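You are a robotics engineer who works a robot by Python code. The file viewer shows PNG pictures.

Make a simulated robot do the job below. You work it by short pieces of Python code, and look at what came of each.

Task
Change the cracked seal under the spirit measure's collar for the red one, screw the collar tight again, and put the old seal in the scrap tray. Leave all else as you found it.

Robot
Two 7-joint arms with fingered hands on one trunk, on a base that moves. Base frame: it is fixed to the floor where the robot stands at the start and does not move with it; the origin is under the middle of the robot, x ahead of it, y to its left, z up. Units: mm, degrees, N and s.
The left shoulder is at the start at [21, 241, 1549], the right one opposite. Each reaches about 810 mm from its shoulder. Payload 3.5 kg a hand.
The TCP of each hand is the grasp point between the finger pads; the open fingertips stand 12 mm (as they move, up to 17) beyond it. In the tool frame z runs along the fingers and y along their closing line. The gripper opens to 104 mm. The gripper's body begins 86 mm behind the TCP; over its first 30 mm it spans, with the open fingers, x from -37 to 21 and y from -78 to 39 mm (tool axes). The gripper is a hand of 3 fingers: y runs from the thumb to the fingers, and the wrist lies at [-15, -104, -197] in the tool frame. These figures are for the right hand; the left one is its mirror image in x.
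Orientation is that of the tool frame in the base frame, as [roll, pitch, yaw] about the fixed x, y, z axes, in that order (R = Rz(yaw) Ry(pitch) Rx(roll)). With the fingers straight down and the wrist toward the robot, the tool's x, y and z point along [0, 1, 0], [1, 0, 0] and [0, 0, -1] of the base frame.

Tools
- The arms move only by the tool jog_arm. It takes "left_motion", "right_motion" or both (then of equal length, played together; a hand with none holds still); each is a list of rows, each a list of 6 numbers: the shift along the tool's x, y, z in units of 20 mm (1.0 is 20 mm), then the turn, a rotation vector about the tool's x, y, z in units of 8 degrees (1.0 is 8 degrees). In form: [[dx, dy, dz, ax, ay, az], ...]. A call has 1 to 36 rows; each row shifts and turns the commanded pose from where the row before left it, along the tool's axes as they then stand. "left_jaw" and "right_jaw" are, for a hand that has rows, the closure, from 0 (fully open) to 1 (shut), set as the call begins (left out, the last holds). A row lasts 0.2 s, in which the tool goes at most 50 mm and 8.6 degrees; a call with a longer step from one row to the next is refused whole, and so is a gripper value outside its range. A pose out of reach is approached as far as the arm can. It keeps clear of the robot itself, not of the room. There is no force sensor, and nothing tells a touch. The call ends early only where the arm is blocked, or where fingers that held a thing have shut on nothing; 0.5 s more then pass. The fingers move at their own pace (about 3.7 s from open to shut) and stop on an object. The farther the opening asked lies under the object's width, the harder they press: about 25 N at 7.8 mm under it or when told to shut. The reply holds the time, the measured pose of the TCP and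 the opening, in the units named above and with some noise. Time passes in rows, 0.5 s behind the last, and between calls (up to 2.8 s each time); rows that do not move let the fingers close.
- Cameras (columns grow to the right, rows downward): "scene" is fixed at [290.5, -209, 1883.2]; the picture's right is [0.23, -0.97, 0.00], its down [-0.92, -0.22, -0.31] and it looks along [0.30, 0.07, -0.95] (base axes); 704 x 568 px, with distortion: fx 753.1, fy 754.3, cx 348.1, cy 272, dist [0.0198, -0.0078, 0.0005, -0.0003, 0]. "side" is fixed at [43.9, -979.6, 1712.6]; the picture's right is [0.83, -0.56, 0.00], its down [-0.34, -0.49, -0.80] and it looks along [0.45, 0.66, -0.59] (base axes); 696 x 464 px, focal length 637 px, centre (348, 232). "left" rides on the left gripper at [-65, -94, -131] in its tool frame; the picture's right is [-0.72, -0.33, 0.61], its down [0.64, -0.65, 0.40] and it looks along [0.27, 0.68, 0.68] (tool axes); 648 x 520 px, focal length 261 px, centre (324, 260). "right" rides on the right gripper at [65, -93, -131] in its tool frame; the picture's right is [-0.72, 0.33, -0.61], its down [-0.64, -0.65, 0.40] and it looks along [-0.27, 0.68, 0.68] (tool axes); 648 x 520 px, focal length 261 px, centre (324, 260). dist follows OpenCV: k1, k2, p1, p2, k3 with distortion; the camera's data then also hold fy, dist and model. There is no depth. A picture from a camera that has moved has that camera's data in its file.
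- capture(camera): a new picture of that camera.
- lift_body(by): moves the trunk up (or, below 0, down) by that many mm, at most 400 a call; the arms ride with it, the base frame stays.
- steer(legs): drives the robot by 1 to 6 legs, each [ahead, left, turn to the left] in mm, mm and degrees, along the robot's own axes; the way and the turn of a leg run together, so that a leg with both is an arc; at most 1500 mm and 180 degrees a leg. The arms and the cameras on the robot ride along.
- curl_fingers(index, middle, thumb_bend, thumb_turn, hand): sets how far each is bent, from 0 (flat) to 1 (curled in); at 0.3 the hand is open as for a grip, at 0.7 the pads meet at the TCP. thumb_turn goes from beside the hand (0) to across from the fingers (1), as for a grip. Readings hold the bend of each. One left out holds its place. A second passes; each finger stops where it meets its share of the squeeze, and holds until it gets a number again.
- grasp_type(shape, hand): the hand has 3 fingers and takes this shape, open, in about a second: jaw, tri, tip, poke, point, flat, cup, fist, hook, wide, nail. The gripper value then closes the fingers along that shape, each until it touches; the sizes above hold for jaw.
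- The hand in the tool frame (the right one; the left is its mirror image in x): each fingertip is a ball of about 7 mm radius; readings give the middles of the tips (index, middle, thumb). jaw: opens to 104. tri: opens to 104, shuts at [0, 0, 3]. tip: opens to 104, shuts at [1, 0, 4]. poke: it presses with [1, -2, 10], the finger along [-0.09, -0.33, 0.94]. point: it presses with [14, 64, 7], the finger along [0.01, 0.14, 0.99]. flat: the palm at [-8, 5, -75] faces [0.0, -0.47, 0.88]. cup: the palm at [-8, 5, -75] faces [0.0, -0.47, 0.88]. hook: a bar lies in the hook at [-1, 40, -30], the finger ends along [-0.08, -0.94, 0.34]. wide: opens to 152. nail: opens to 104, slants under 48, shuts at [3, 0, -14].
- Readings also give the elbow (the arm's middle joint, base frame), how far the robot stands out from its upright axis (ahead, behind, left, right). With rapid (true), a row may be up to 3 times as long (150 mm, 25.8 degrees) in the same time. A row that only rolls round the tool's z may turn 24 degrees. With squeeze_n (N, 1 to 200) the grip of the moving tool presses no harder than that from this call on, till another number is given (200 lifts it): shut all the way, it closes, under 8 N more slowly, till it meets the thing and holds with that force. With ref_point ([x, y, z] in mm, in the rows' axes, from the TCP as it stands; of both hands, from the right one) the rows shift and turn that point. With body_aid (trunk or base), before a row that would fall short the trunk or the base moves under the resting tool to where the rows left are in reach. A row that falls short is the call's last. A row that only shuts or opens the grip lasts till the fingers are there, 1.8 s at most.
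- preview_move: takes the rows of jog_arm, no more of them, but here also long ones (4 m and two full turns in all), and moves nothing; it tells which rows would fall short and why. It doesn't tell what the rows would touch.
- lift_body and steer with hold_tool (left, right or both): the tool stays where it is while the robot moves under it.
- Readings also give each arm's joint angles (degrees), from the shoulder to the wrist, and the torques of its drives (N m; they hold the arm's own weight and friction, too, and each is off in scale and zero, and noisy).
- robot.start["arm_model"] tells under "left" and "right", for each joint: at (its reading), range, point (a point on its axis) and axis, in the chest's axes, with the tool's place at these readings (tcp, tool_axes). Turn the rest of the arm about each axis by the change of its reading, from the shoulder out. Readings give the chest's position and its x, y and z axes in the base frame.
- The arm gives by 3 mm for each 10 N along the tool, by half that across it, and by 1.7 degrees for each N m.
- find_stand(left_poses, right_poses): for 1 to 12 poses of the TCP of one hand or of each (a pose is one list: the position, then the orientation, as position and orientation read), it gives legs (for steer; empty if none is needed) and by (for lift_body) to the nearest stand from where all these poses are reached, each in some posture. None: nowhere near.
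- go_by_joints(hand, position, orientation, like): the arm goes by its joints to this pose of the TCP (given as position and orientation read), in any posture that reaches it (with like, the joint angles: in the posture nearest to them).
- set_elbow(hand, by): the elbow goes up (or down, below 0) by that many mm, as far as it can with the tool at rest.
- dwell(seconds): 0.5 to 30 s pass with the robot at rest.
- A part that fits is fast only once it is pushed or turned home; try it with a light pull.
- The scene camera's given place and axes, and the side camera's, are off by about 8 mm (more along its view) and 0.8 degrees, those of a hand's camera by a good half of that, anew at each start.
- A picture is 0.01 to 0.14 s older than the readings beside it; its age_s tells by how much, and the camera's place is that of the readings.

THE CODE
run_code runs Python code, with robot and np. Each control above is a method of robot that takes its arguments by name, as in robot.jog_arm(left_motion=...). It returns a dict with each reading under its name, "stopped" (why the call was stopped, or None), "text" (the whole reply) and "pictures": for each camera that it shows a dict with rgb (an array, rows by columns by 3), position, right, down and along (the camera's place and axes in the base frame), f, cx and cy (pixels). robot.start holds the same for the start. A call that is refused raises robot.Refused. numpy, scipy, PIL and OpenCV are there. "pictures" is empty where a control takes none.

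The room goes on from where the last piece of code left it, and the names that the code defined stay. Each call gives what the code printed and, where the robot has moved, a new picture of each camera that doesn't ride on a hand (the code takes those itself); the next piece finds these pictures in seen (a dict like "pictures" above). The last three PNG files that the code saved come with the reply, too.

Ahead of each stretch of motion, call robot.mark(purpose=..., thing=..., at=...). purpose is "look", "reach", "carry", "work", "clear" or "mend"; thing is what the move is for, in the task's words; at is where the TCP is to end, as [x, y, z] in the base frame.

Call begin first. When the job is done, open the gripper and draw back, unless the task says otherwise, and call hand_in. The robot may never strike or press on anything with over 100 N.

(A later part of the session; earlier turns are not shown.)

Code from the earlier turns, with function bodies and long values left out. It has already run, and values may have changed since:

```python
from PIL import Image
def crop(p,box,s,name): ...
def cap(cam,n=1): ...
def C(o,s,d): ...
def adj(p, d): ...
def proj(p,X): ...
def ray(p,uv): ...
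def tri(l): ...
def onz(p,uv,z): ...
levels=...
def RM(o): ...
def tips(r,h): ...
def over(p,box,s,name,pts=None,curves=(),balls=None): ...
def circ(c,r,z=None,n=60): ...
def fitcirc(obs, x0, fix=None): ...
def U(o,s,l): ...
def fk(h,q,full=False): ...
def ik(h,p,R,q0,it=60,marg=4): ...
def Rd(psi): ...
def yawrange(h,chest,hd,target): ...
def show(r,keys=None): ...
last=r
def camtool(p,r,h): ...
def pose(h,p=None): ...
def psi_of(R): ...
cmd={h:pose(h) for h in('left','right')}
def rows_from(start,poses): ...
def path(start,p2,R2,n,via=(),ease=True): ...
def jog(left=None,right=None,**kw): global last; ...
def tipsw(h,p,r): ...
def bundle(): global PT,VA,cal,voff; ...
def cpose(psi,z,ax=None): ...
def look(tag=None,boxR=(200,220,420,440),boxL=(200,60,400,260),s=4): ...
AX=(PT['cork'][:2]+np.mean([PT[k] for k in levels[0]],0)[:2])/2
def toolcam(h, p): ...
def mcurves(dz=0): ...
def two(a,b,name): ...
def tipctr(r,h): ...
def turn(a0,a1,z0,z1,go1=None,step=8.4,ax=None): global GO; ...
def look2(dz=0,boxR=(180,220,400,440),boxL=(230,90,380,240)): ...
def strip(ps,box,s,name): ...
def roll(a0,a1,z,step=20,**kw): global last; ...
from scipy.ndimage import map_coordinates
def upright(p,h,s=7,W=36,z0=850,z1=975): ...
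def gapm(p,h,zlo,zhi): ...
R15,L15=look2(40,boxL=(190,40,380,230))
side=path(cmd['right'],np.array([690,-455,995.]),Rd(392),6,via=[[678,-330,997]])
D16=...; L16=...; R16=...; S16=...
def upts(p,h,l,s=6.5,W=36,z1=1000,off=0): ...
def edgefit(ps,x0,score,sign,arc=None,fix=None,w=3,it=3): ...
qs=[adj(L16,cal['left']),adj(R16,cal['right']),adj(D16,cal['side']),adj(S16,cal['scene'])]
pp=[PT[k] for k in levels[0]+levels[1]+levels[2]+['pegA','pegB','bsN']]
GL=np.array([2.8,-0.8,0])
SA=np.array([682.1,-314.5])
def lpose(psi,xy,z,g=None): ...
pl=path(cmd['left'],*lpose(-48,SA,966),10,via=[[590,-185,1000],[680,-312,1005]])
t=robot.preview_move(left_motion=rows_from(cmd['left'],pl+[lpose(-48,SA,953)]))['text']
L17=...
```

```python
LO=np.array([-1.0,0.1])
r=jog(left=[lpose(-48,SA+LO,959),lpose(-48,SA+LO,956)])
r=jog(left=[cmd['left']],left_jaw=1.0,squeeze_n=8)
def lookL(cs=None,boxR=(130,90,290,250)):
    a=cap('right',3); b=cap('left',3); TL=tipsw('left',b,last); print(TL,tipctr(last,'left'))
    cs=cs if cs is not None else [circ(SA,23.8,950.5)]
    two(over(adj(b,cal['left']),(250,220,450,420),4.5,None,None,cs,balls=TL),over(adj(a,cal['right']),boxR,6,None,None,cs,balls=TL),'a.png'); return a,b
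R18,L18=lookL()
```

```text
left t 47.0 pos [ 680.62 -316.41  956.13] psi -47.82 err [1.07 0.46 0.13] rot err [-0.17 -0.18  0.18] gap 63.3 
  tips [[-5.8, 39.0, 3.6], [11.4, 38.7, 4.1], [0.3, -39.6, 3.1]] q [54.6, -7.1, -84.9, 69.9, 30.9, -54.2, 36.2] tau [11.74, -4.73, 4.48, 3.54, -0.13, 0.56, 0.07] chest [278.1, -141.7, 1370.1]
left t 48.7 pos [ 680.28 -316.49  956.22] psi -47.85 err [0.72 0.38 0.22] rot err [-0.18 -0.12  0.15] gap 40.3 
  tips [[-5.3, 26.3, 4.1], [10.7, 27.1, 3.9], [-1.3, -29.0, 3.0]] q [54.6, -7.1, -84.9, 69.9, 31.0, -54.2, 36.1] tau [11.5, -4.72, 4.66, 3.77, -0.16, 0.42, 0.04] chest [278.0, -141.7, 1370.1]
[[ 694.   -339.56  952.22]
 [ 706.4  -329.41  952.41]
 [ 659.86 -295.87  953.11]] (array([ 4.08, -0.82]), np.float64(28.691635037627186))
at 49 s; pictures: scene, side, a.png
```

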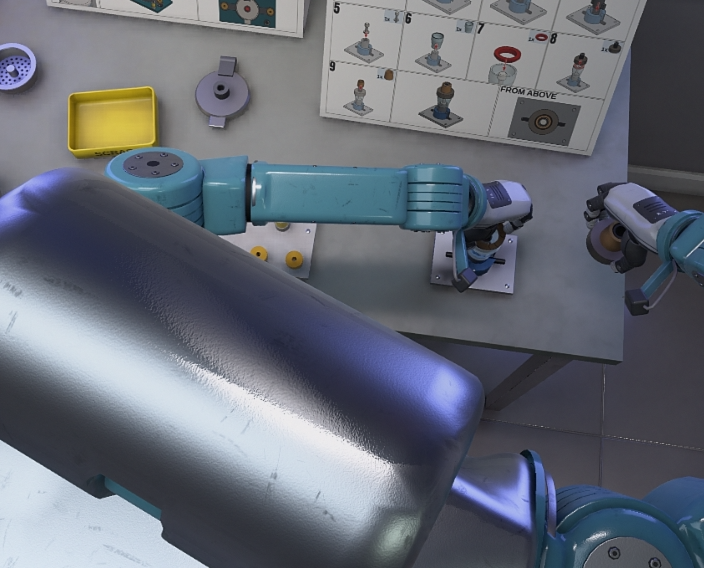

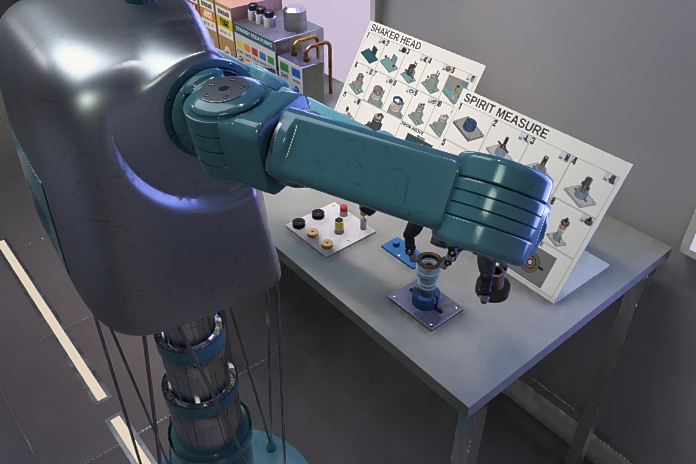

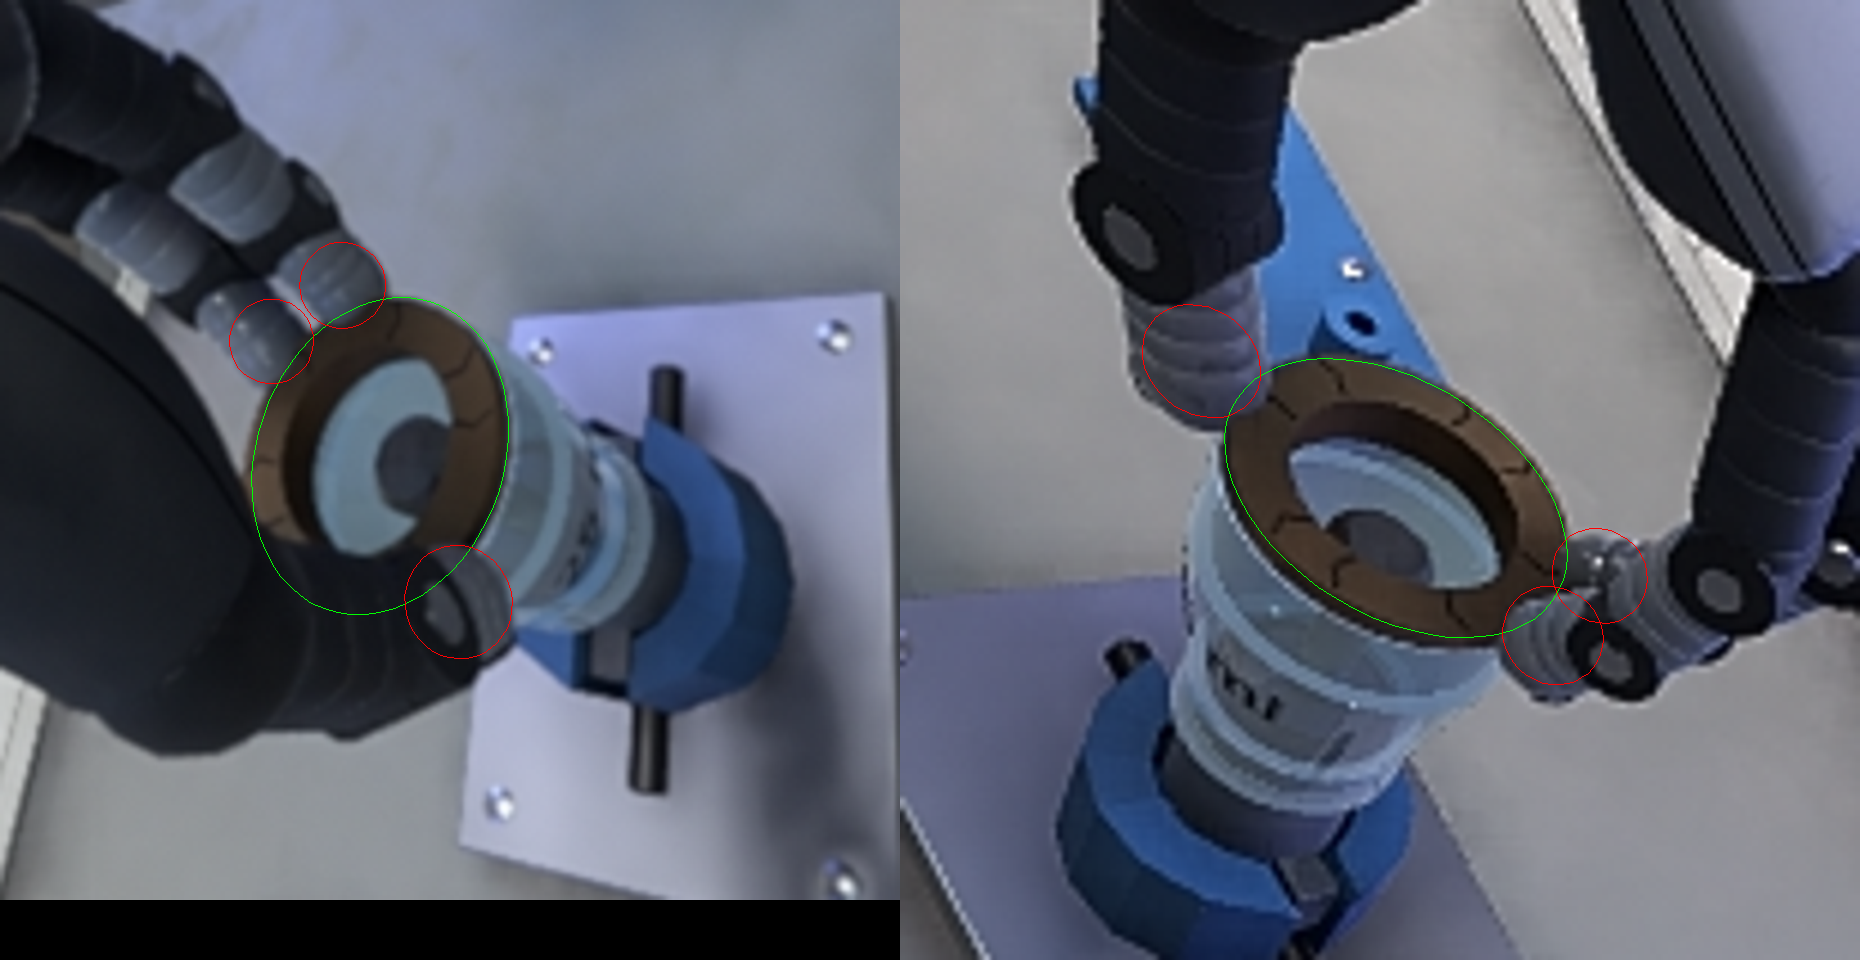

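```python
robot.mark(purpose='carry',thing='cracked seal to the scrap tray',at=[764,263,856])
r=jog(left=[lpose(-48,SA+LO,z) for z in(957.5,959.5,962,964)])
R19,L19=lookL()
```

```text
left t 49.8 pos [ 680.01 -317.64  965.08] psi -47.87 err [ 0.46 -0.78  1.08] rot err [-0.28 -0.18  0.13] gap 39.6 
  tips [[-5.3, 26.3, 4.1], [10.7, 26.0, 4.7], [-1.3, -29.0, 3.0]] q [57.5, -6.8, -87.8, 71.0, 33.2, -54.0, 38.9] tau [12.14, -4.12, 5.25, 3.66, -0.16, 0.39, 0.03] chest [277.9, -141.6, 1370.2]
[[ 693.74 -340.72  961.14]
 [ 705.4  -329.77  960.52]
 [ 659.6  -297.03  961.92]] (array([ 2.19, -0.95]), np.float64(28.26376515603902))
at 50 s; pictures: scene, side, a.png
```

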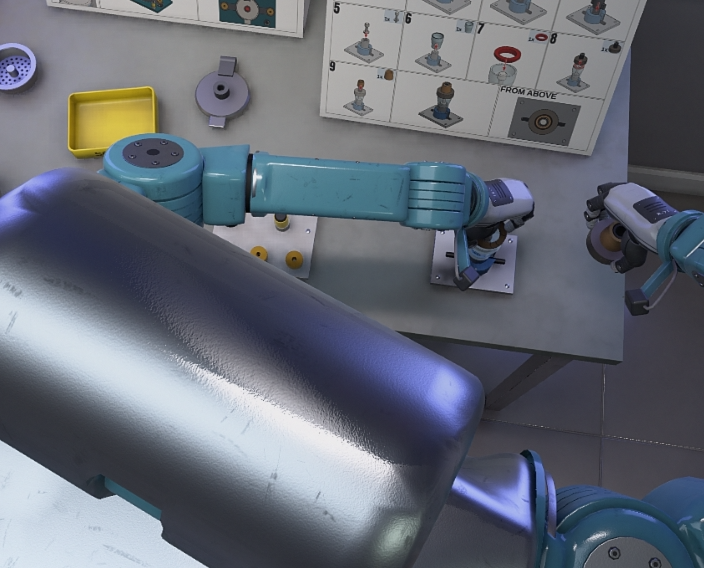

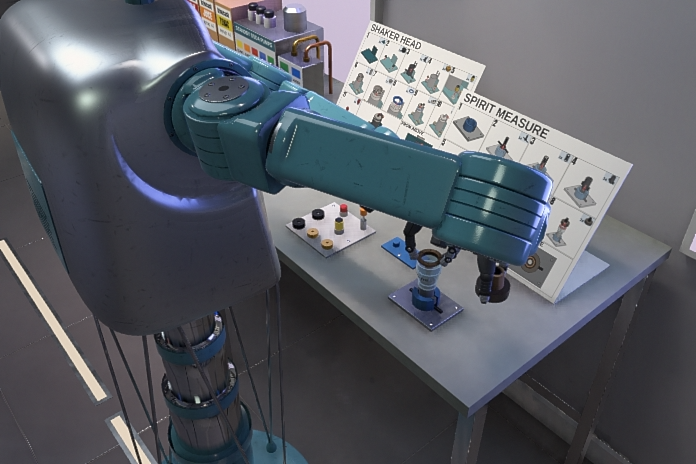

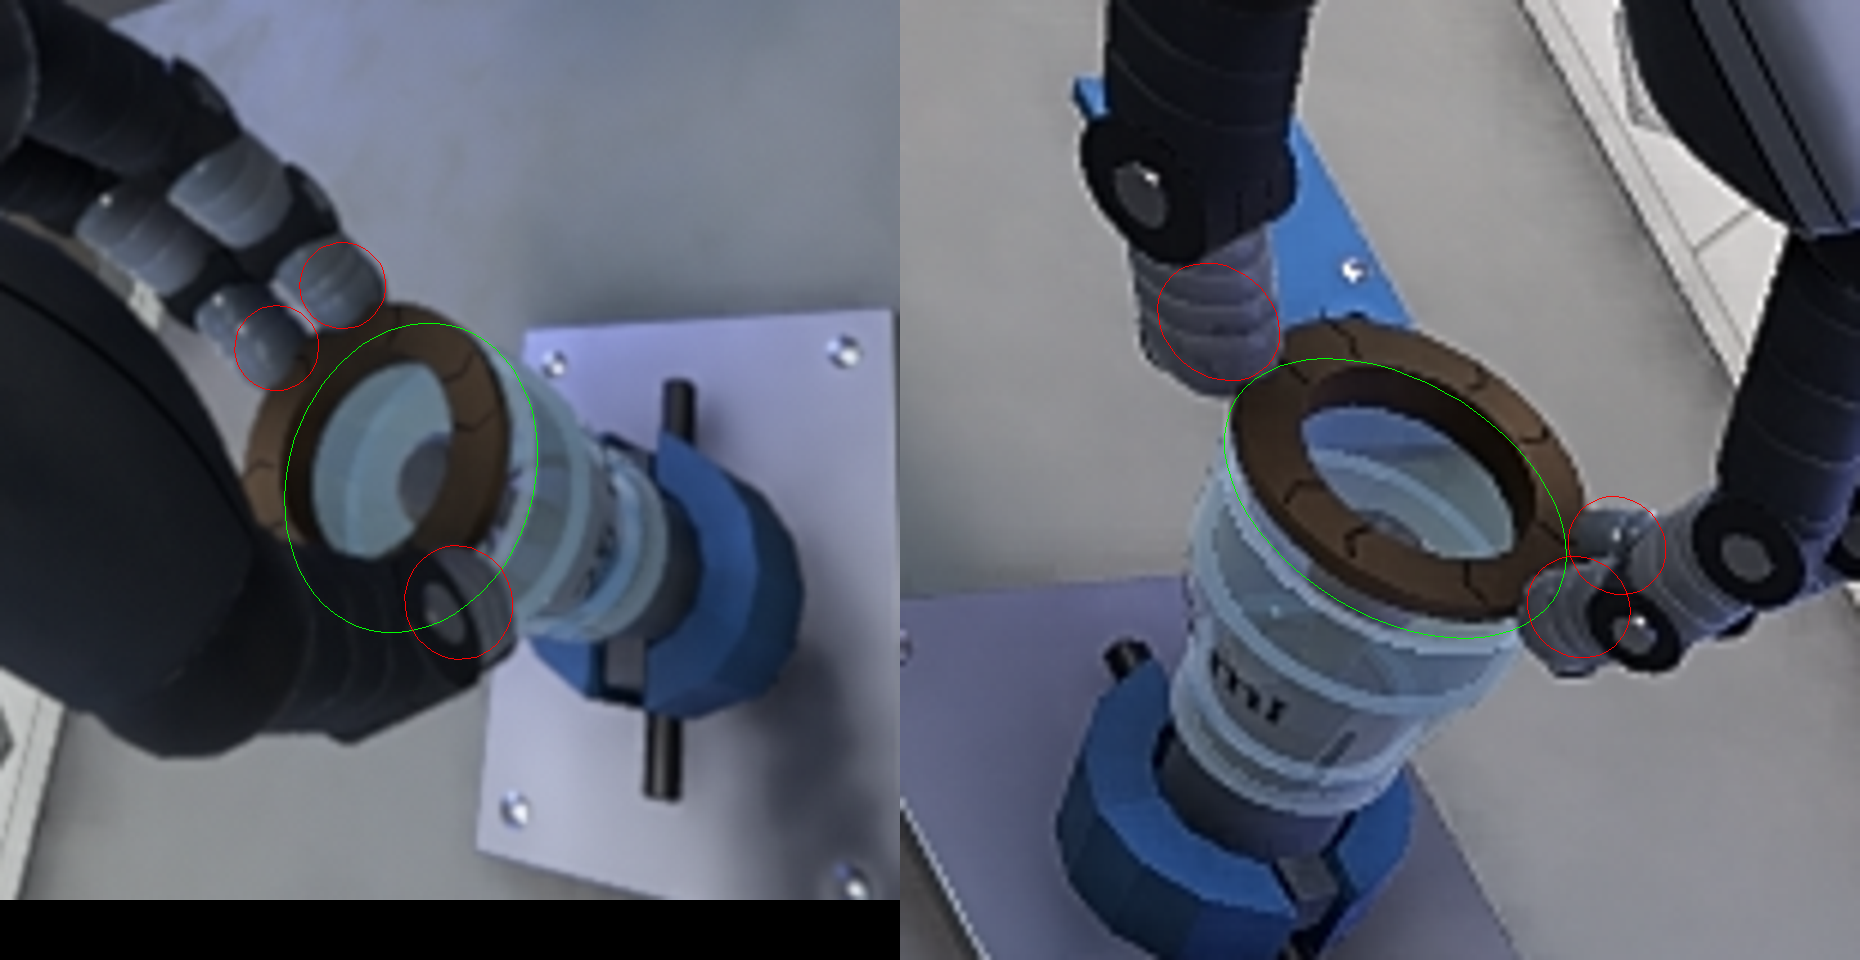

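```python
Sa,Da=VA[0],VA[1]
TC=np.array([tri([(Sa,U((0,30),4,[a])[0]),(Da,U((190,100),6,[b])[0])]) for a,b in [((282,260),(672,254)),((606,232),(887,337)),((616,450),(752,428)),((282,478),(531,338))]]); print(TC,TC.mean(0))
TRAY=TC.mean(0)[:2]+[-5,2]
print('red',edgefit([Sa,Da],[552,329,847,23.8],lambda a:a[...,0]-a[...,1],-1,arc=lambda f,uv:f>-0.1))
pl=path(cmd['left'],*lpose(-28,TRAY,885),20,via=[[682,-310,1020],[700,-50,990],[750,265,1000]])
print(np.array([p for p,_ in pl]))
ext=[lpose(-28,TRAY,853),lpose(-28,TRAY,900),lpose(-28,[552,329],900),lpose(-28,[552,329],848)]
t=robot.preview_move(left_motion=rows_from(cmd['left'],pl+ext))['text']; print(t)
if t.startswith('every'):
    robot.mark(purpose='carry',thing='cracked seal to the scrap tray',at=lpose(-28,TRAY,855)[0].tolist())
    r=jog(left=pl)
    L20=cap('left',3); R20=cap('right',4); S20=cap('scene',3); D20=cap('side',3)
    over(adj(L20,cal['left']),(130,130,560,500),3,'a.png',list(PT.values()),[np.r_[TC,TC[:1]]])
    crop(R20,(130,110,290,270),6,'b.png')
```

```text
[[788.38 336.27 864.08]
 [828.53 220.69 864.6 ]
 [739.82 187.45 866.62]
 [699.47 303.72 866.38]] [764.05 262.03 865.42]
red (array([552.5 , 329.4 , 846.86,  23.52]), np.float64(0.12), [38, 38])
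[[ 680.34 -311.26  974.5 ]
 [ 682.65 -288.12  985.8 ]
 [ 685.93 -254.1   992.12]
 [ 689.37 -219.6   995.01]
 [ 692.96 -185.02  996.23]
 [ 696.69 -150.43  996.4 ]
 [ 700.56 -115.86  995.79]
 [ 704.57  -81.32  994.53]
 [ 708.73  -46.83  992.69]
 [ 713.03  -12.39  990.24]
 [ 717.48   21.97  987.16]
 [ 722.09   56.24  983.32]
 [ 726.87   90.38  978.57]
 [ 731.84  124.29  972.64]
 [ 737.01  157.85  965.08]
 [ 742.42  190.73  955.1 ]
 [ 748.07  222.05  941.14]
 [ 753.76  248.83  919.97]
 [ 757.33  260.19  897.06]
 [ 758.44  261.18  885.  ]]
every row is in reach
left fingertips at the last pose, as now bent (base frame): [[572.0, 309.0, 844.0], [580.0, 324.0, 844.0], [526.0, 339.0, 845.0]]
left t 54.2 pos [757.63 262.13 883.76] psi -28.06 err [-0.81  0.95 -1.24] rot err [-0.09  0.06 -0.06] gap 38.8 
  tips [[-6.0, 25.0, 4.1], [10.7, 26.0, 4.7], [0.0, -29.4, 2.6]] q [47.4, 54.8, -76.7, 62.8, 106.4, -25.1, -42.4] tau [10.54, 6.45, 4.72, 1.67, 0.13, 0.45, 0.09] chest [278.1, -141.7, 1369.9]
at 54 s; pictures: scene, side, a.png, b.png
```

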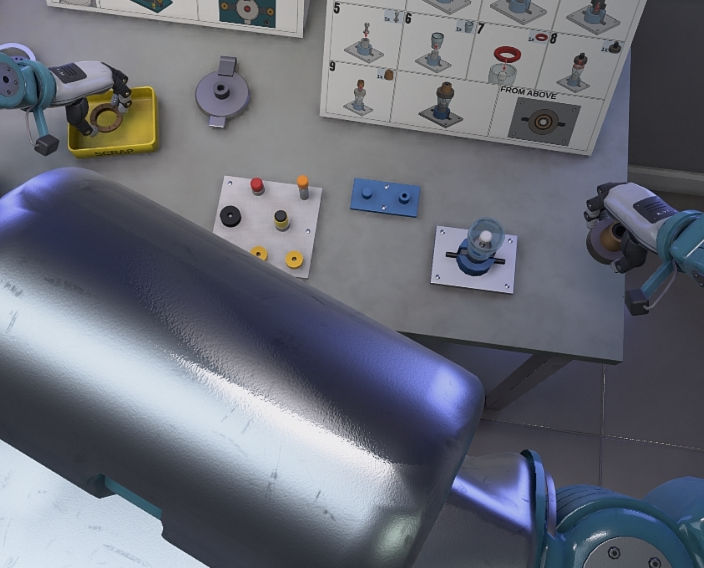

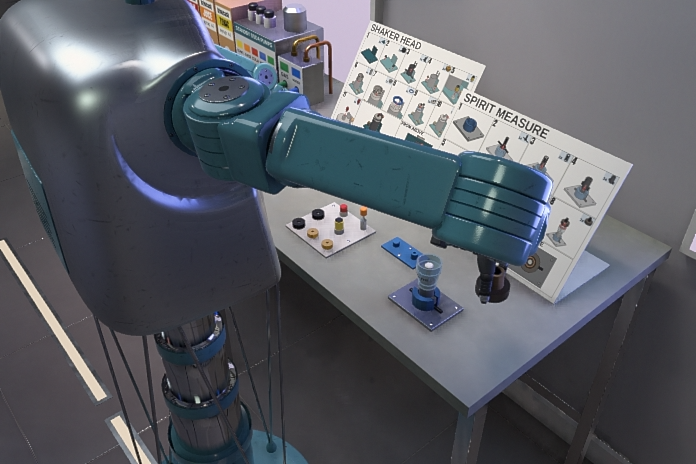

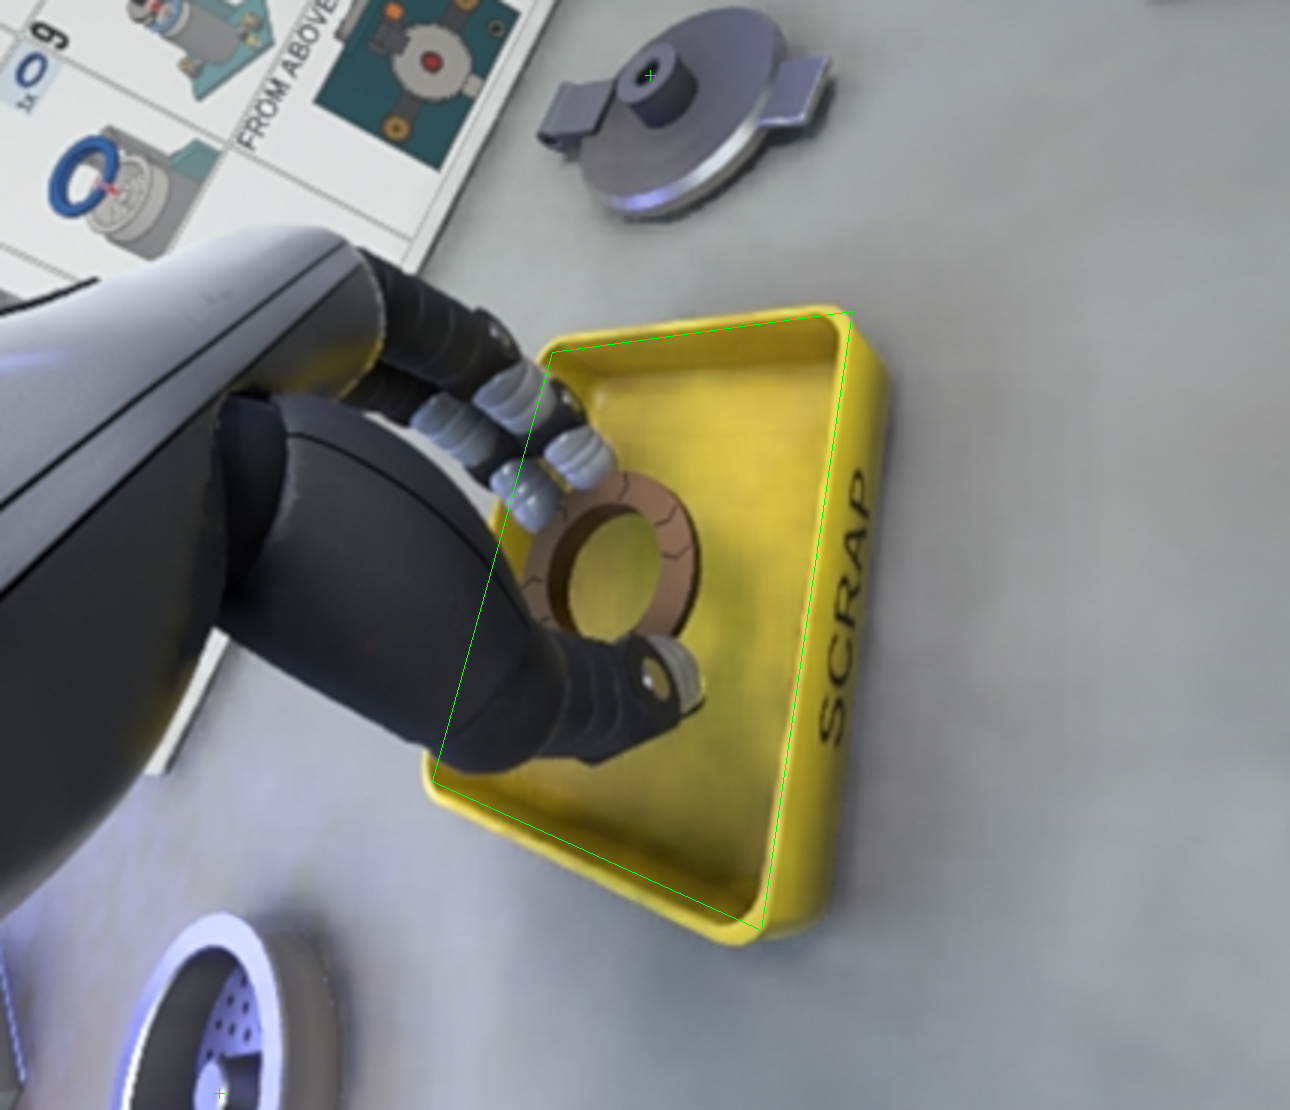

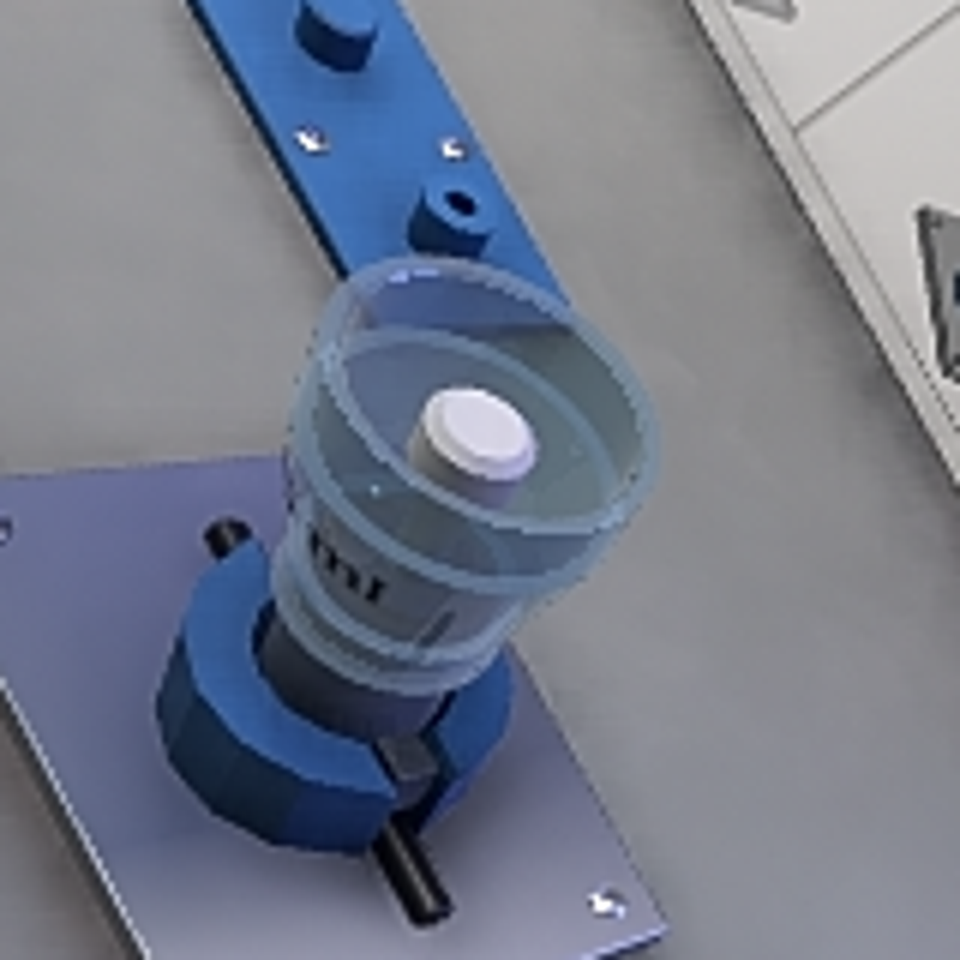

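```python
print(last['left_elbow'], 'cyl top',fitcirc([(Da,U((190,100),6,[(75,100),(168,55),(258,92),(165,135)]))],[597,430,950,40],fix={0:597,1:428}))
r=jog(left=[lpose(-28,TRAY,z) for z in(874,864,859,857)])
robot.mark(purpose='clear',thing='cracked seal',at=lpose(-28,TRAY,857)[0].tolist())
r=jog(left=[cmd['left']],left_jaw=0.46)
L21=cap('left',2); crop(L21,(200,200,460,460),3.5,'b.png')
RS=np.array([552.5,329.4])
pl=path(cmd['left'],*lpose(-28,RS,880),13,via=[[758.4,261.2,925],[745,265,925],[555,325,935]])
print(np.array([p for p,_ in pl]))
t=robot.preview_move(left_motion=rows_from(cmd['left'],pl))['text']; print(t)
if t.startswith('every') and r['left_finger_gap']>50:
    robot.mark(purpose='reach',thing='red seal',at=lpose(-28,RS,851)[0].tolist())
    r=jog(left=pl,left_jaw=0.37); print(r['left_elbow'])
    L22=cap('left',4); TL=tipsw('left',L22,r)
    over(adj(L22,cal['left']),(250,220,480,450),5,'a.png',None,[circ(RS,23.8,846.5)],balls=TL)
```

```text
[441.5, 332.2, 1234.8] cyl top (array([597.  , 428.  , 958.91,  38.38]), np.float64(0.3268626655673245))
left t 55.3 pos [758.58 260.39 856.08] psi -28.05 err [ 0.14 -0.79 -0.92] rot err [-0.02 -0.09 -0.05] gap 38.8 
  tips [[-6.0, 25.0, 4.1], [10.7, 26.0, 4.7], [0.0, -29.4, 2.6]] q [43.7, 50.1, -72.7, 55.6, 110.1, -25.3, -50.3] tau [9.6, 6.09, 4.34, 1.52, 0.21, 0.35, 0.02] chest [278.0, -141.6, 1369.9]
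left t 56.7 pos [758.23 260.53 855.93] psi -28.02 err [-0.22 -0.65 -1.07] rot err [ 0.01 -0.11 -0.02] gap 58.6 
  tips [[-6.7, 35.6, 4.3], [10.5, 36.8, 3.9], [-0.1, -35.5, 2.7]] q [43.7, 50.2, -72.7, 55.7, 110.0, -25.2, -50.2] tau [10.2, 5.77, 4.25, 1.27, 0.19, 0.23, 0.04] chest [277.9, -141.7, 1369.9]
[[758.33 261.22 865.47]
 [756.43 261.79 883.49]
 [744.98 265.33 904.02]
 [724.4  271.74 914.66]
 [701.75 278.85 919.27]
 [678.72 286.09 920.98]
 [655.64 293.37 920.84]
 [632.61 300.65 919.15]
 [609.76 307.9  915.8 ]
 [587.33 315.04 910.2 ]
 [566.2  321.81 900.68]
 [554.04 325.79 888.09]
 [551.89 326.55 880.  ]]
every row is in reach
left fingertips at the last pose, as now bent (base frame): [[582.0, 305.0, 876.0], [590.0, 319.0, 876.0], [521.0, 344.0, 877.0]]
left t 59.7 pos [551.62 328.33 879.73] psi -28.03 err [-0.27  1.78 -0.27] rot err [-0.03 -0.07 -0.03] gap 66.3 
  tips [[-5.8, 40.2, 4.1], [11.4, 40.0, 3.4], [0.1, -39.4, 3.0]] q [-3.9, 82.6, -49.3, 91.7, 165.2, -9.4, -102.9] tau [3.54, 11.38, 4.19, 0.82, 0.03, -0.2, 0.06] chest [277.1, -140.2, 1369.4]
[307.6, 397.4, 1307.0]
at 60 s; pictures: scene, side, b.png, a.png
```

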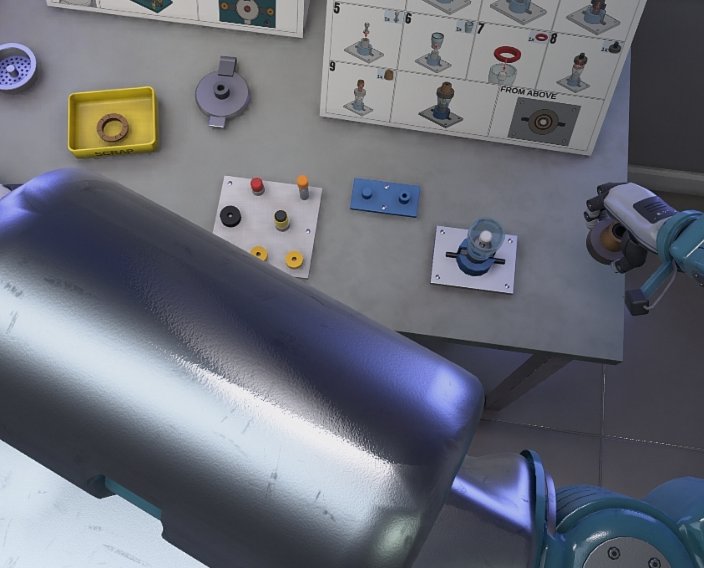

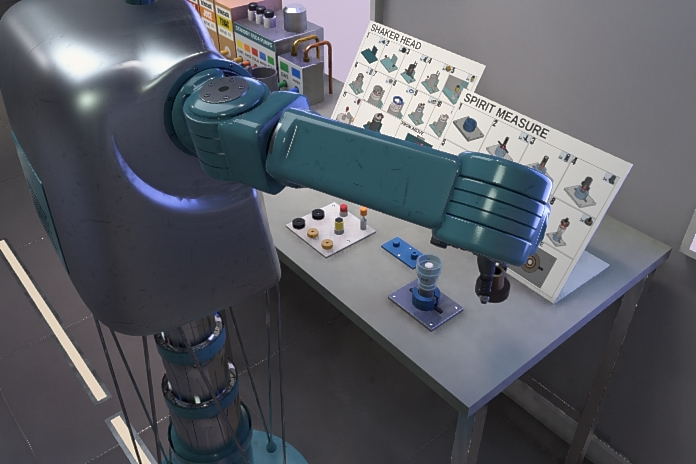

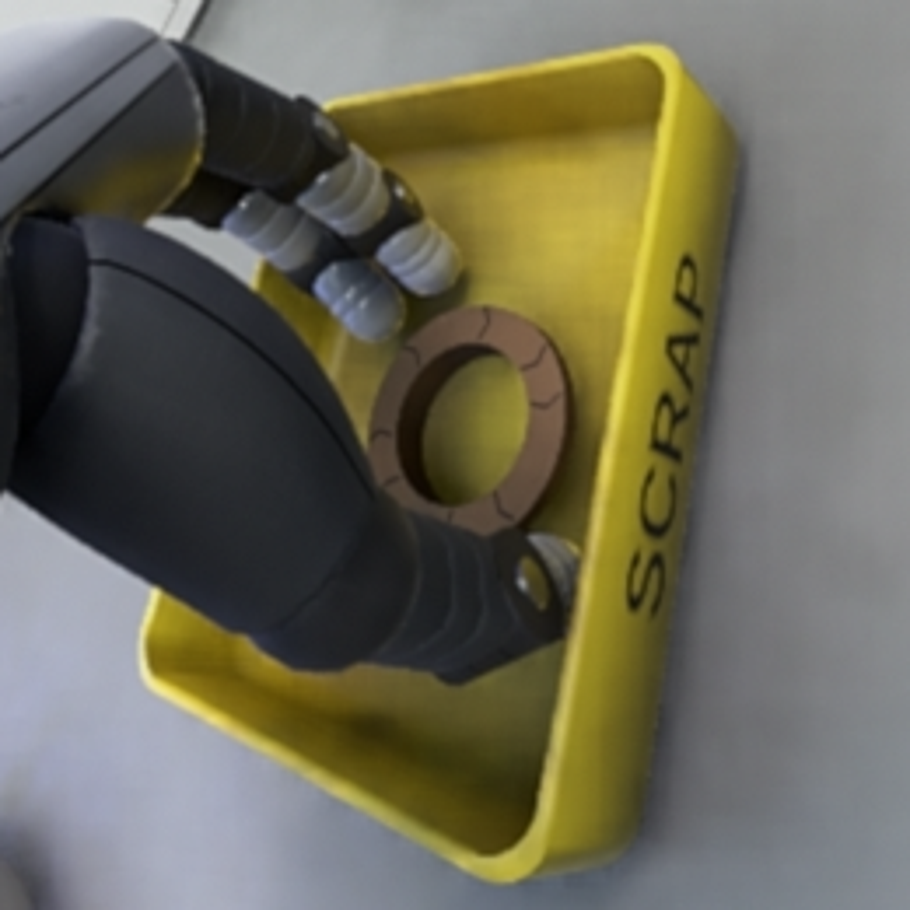

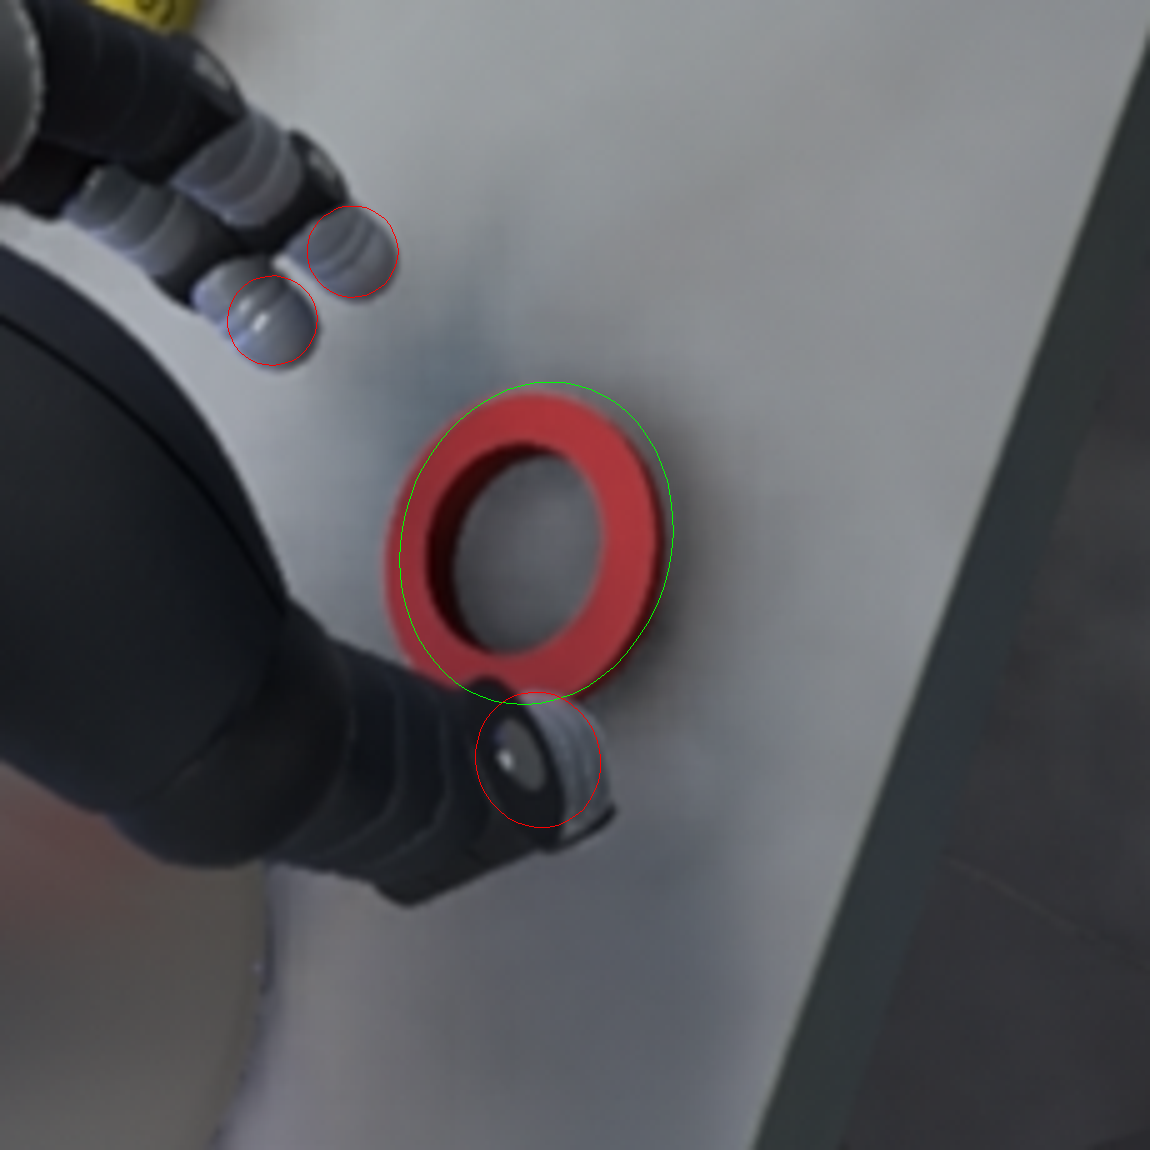

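```python
redsc=lambda a:a[...,0]-a[...,1]
q=adj(L22,cal['left'])
vis=lambda f,uv: uv[1]<350
print('free z',edgefit([q],[555,332,846.5,23.8],redsc,-1,arc=vis,fix={3:23.7}))
print('z fixed',edgefit([q],[555,332,846.5,23.8],redsc,-1,arc=vis,fix={2:846}))
print('inner z fixed',edgefit([q],[555,332,846.5,15.8],redsc,1,fix={2:846}))
print('with scene',edgefit([q,Sa,Da],[555,332,846.5,23.8],redsc,-1,arc=lambda f,uv:uv[1]<350 and f>-.3))
brsc=lambda a:a[...,0]-a[...,1]
q21=adj(L21,cal['left']); q20=adj(L20,cal['left'])
o21=U((200,200),3.5,[(478,306),(420,330),(380,395),(370,450),(535,330),(565,400),(550,480),(510,527)])
o20=U((130,130),3,[(625,471),(675,495),(694,555),(680,615),(524,580),(535,535)])
for z in(846,848,850): print('old in tray',fitcirc([(q21,o21)],[760,264,848,23.8],fix={2:z}))
for z in(876,878,880): print('old in hand',fitcirc([(q20,o20)],[760,264,878,23.8],fix={2:z}))
o17=U((250,220),4.5,[(440,321),(360,360),(305,450),(298,510),(510,350),(548,440),(525,545),(470,603)])
print('old on glass',fitcirc([(adj(L17,cal['left']),o17)],[682,-314,950,23.8],fix={2:951.5}))
crop(L22,(0,0,648,520),2,'a.png')
```

```text
free z (array([552.06, 331.82, 849.36,  23.7 ]), np.float64(0.23), [51])
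z fixed (array([554.4 , 332.2 , 846.  ,  24.19]), np.float64(0.23), [51])
inner z fixed (array([554.65, 332.11, 846.  ,  15.73]), np.float64(0.18), [72])
with scene (array([553.82, 331.14, 847.34,  23.12]), np.float64(0.72), [34, 43, 43])
old in tray (array([763.12, 264.47, 846.  ,  24.21]), np.float64(0.3750097425096776))
old in tray (array([761.47, 264.2 , 848.  ,  23.87]), np.float64(0.375009742509772))
old in tray (array([759.81, 263.94, 850.  ,  23.53]), np.float64(0.37500974250981206))
old in hand (array([761.56, 265.75, 876.  ,  24.24]), np.float64(0.26682021401755907))
old in hand (array([759.9 , 265.49, 878.  ,  23.9 ]), np.float64(0.26682021401802475))
old in hand (array([758.24, 265.23, 880.  ,  23.56]), np.float64(0.2668202140183625))
old on glass (array([ 681.39, -313.76,  951.5 ,   23.15]), np.float64(0.3182578462812185))
at 60 s; pictures: a.png
```

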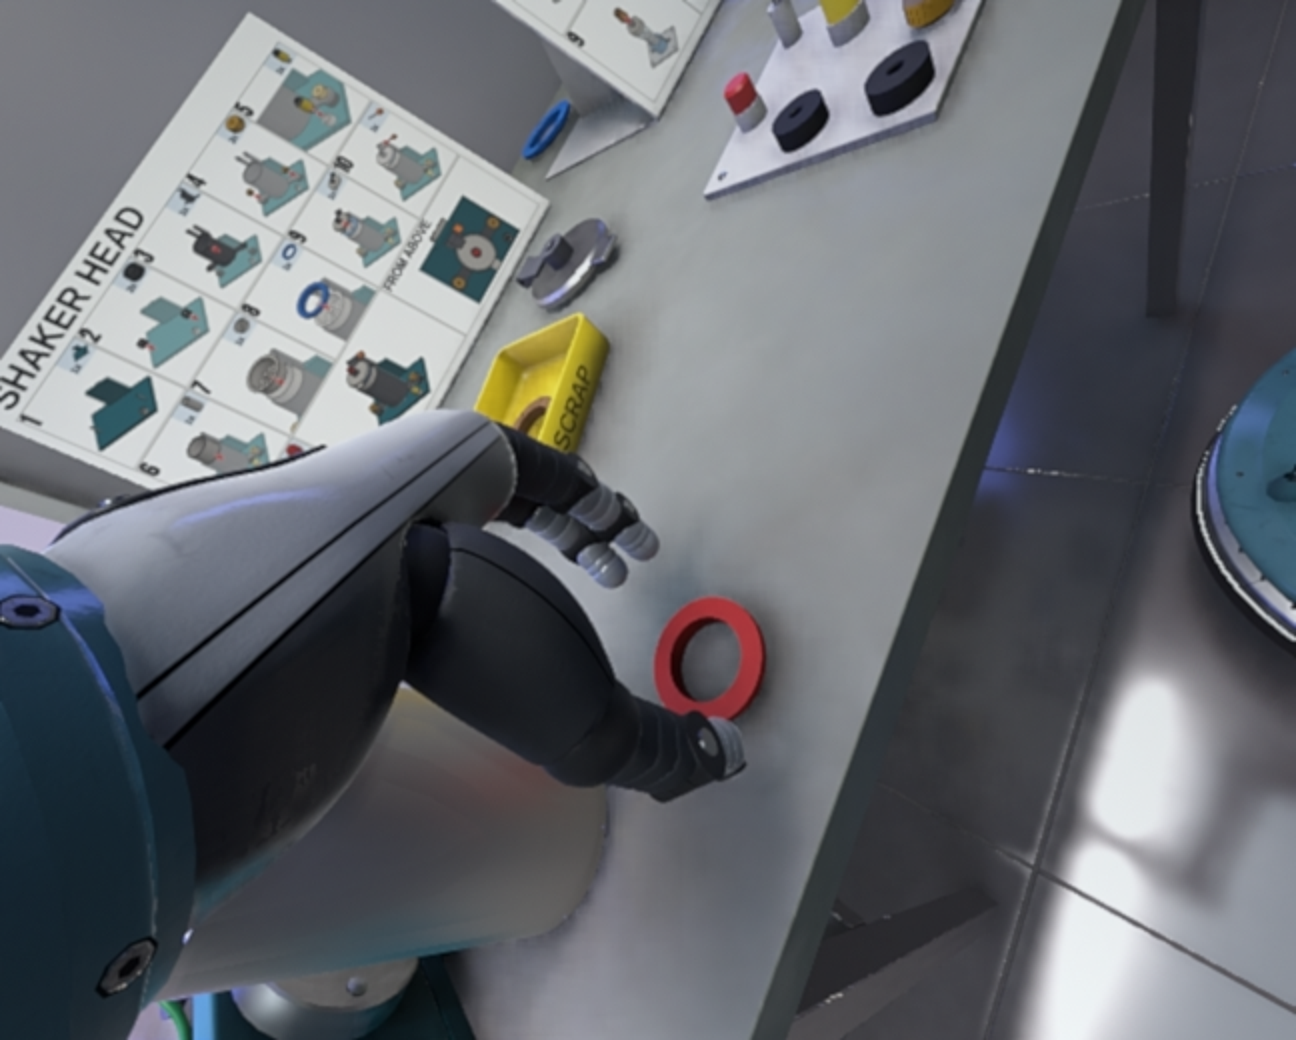

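```python
GL=np.array([3.3,-0.3,0]); RS=np.array([553.8,332.05]); LO=np.array([0.2,-0.8])
robot.mark(purpose='reach',thing='red seal',at=lpose(-28,RS,852)[0].tolist())
r=jog(left=[lpose(-28,RS+LO,z) for z in(870,860,854.5,852.2)])
L23=cap('left',3); q=adj(L23,cal['left'])
x,e,n=edgefit([q],[*RS,847,23.8],redsc,-1,arc=lambda f,uv:uv[1]<335,fix={2:847}); P_,R_=pose('left',L23); print(x,e,n,'in tool',R_.T@(x[:3]-P_))
print('two views',edgefit([q,adj(L22,cal['left'])],[*RS,847,23.8],redsc,-1,arc=lambda f,uv:uv[1]<335))
over(q,(250,220,450,420),5,'a.png',None,[circ(RS,23.8,847)],balls=tipsw('left',L23,r))
```

```text
left t 60.7 pos [553.77 327.49 852.29] psi -28.00 err [ 1.06 -0.7   0.09] rot err [-0.07 -0.01  0.  ] gap 66.3 
  tips [[-5.8, 40.2, 4.1], [11.4, 40.0, 3.4], [0.1, -39.4, 3.0]] q [-4.8, 76.4, -46.6, 85.5, 154.8, -11.6, -96.7] tau [3.7, 11.26, 4.29, 1.06, 0.16, -0.18, 0.0] chest [278.9, -141.0, 1370.2]
[555.05 330.15 847.    23.84] 0.23 [46] in tool [ 2.95 -0.12  5.29]
two views (array([549.  , 330.05, 854.11,  22.69]), np.float64(0.79), [46, 42])
at 61 s; pictures: scene, side, a.png
```

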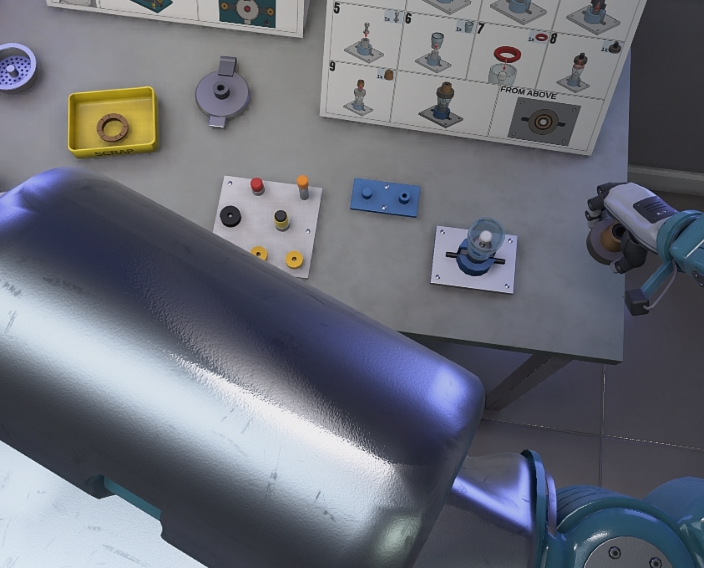

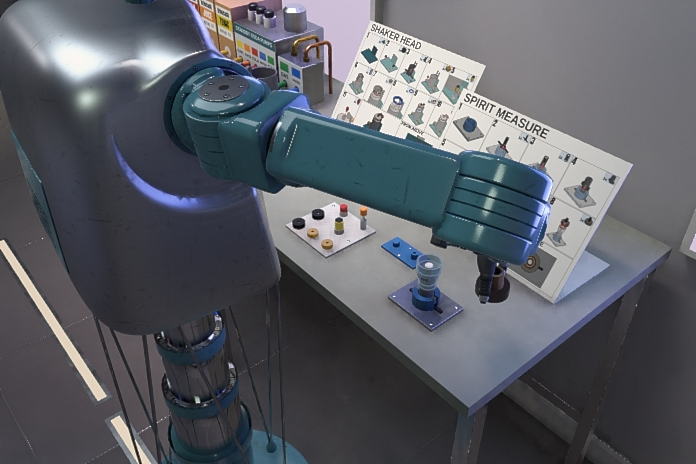

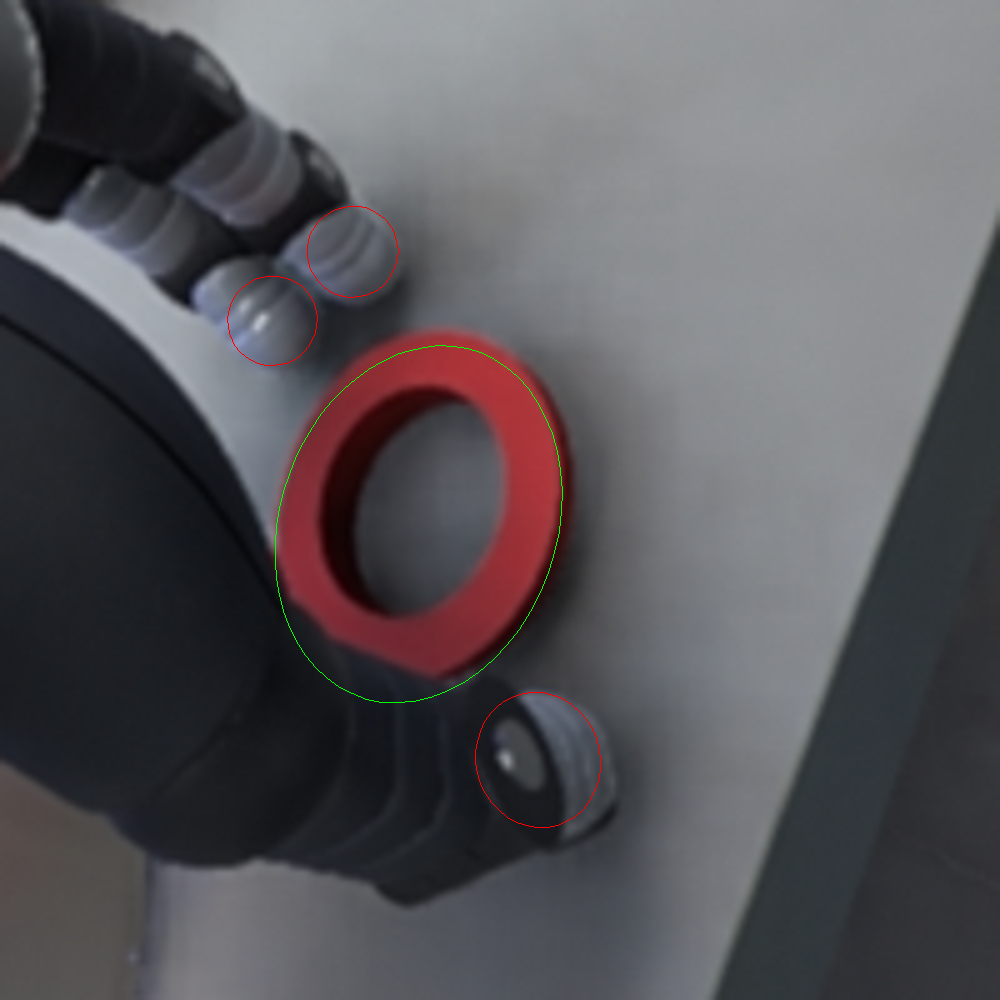

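```python
def sh(q,d): q=dict(q); q['position']=q['position']-np.array(d); return q
qa=sh(adj(L22,cal['left']),[-.27,1.78,-.27]); qb=sh(adj(L23,cal['left']),[1.06,-.7,.09])
for z in(843,845,847,849):
    print(z,edgefit([qa],[*RS,z,15.8],redsc,1,fix={2:z},w=5)[0],edgefit([qb],[*RS,z,15.8],redsc,1,fix={2:z},w=5)[0],edgefit([qb],[*RS,z,23.8],redsc,-1,arc=lambda f,uv:uv[1]<335,fix={2:z},w=5)[0])
strip([L18,L19,L23],(280,255,380,375),6,'a.png')
```

```text
843 [557.2  330.7  843.    16.05] [557.34 331.39 843.    16.02] [557.22 331.33 843.    24.51]
845 [555.81 330.47 845.    15.86] [555.69 331.14 845.    15.79] [555.58 331.08 845.    24.17]
847 [554.41 330.25 847.    15.67] [554.03 330.88 847.    15.56] [553.92 330.81 847.    23.81]
849 [553.02 330.03 849.    15.49] [552.38 330.63 849.    15.34] [552.27 330.56 849.    23.47]
at 61 s; pictures: a.png
```

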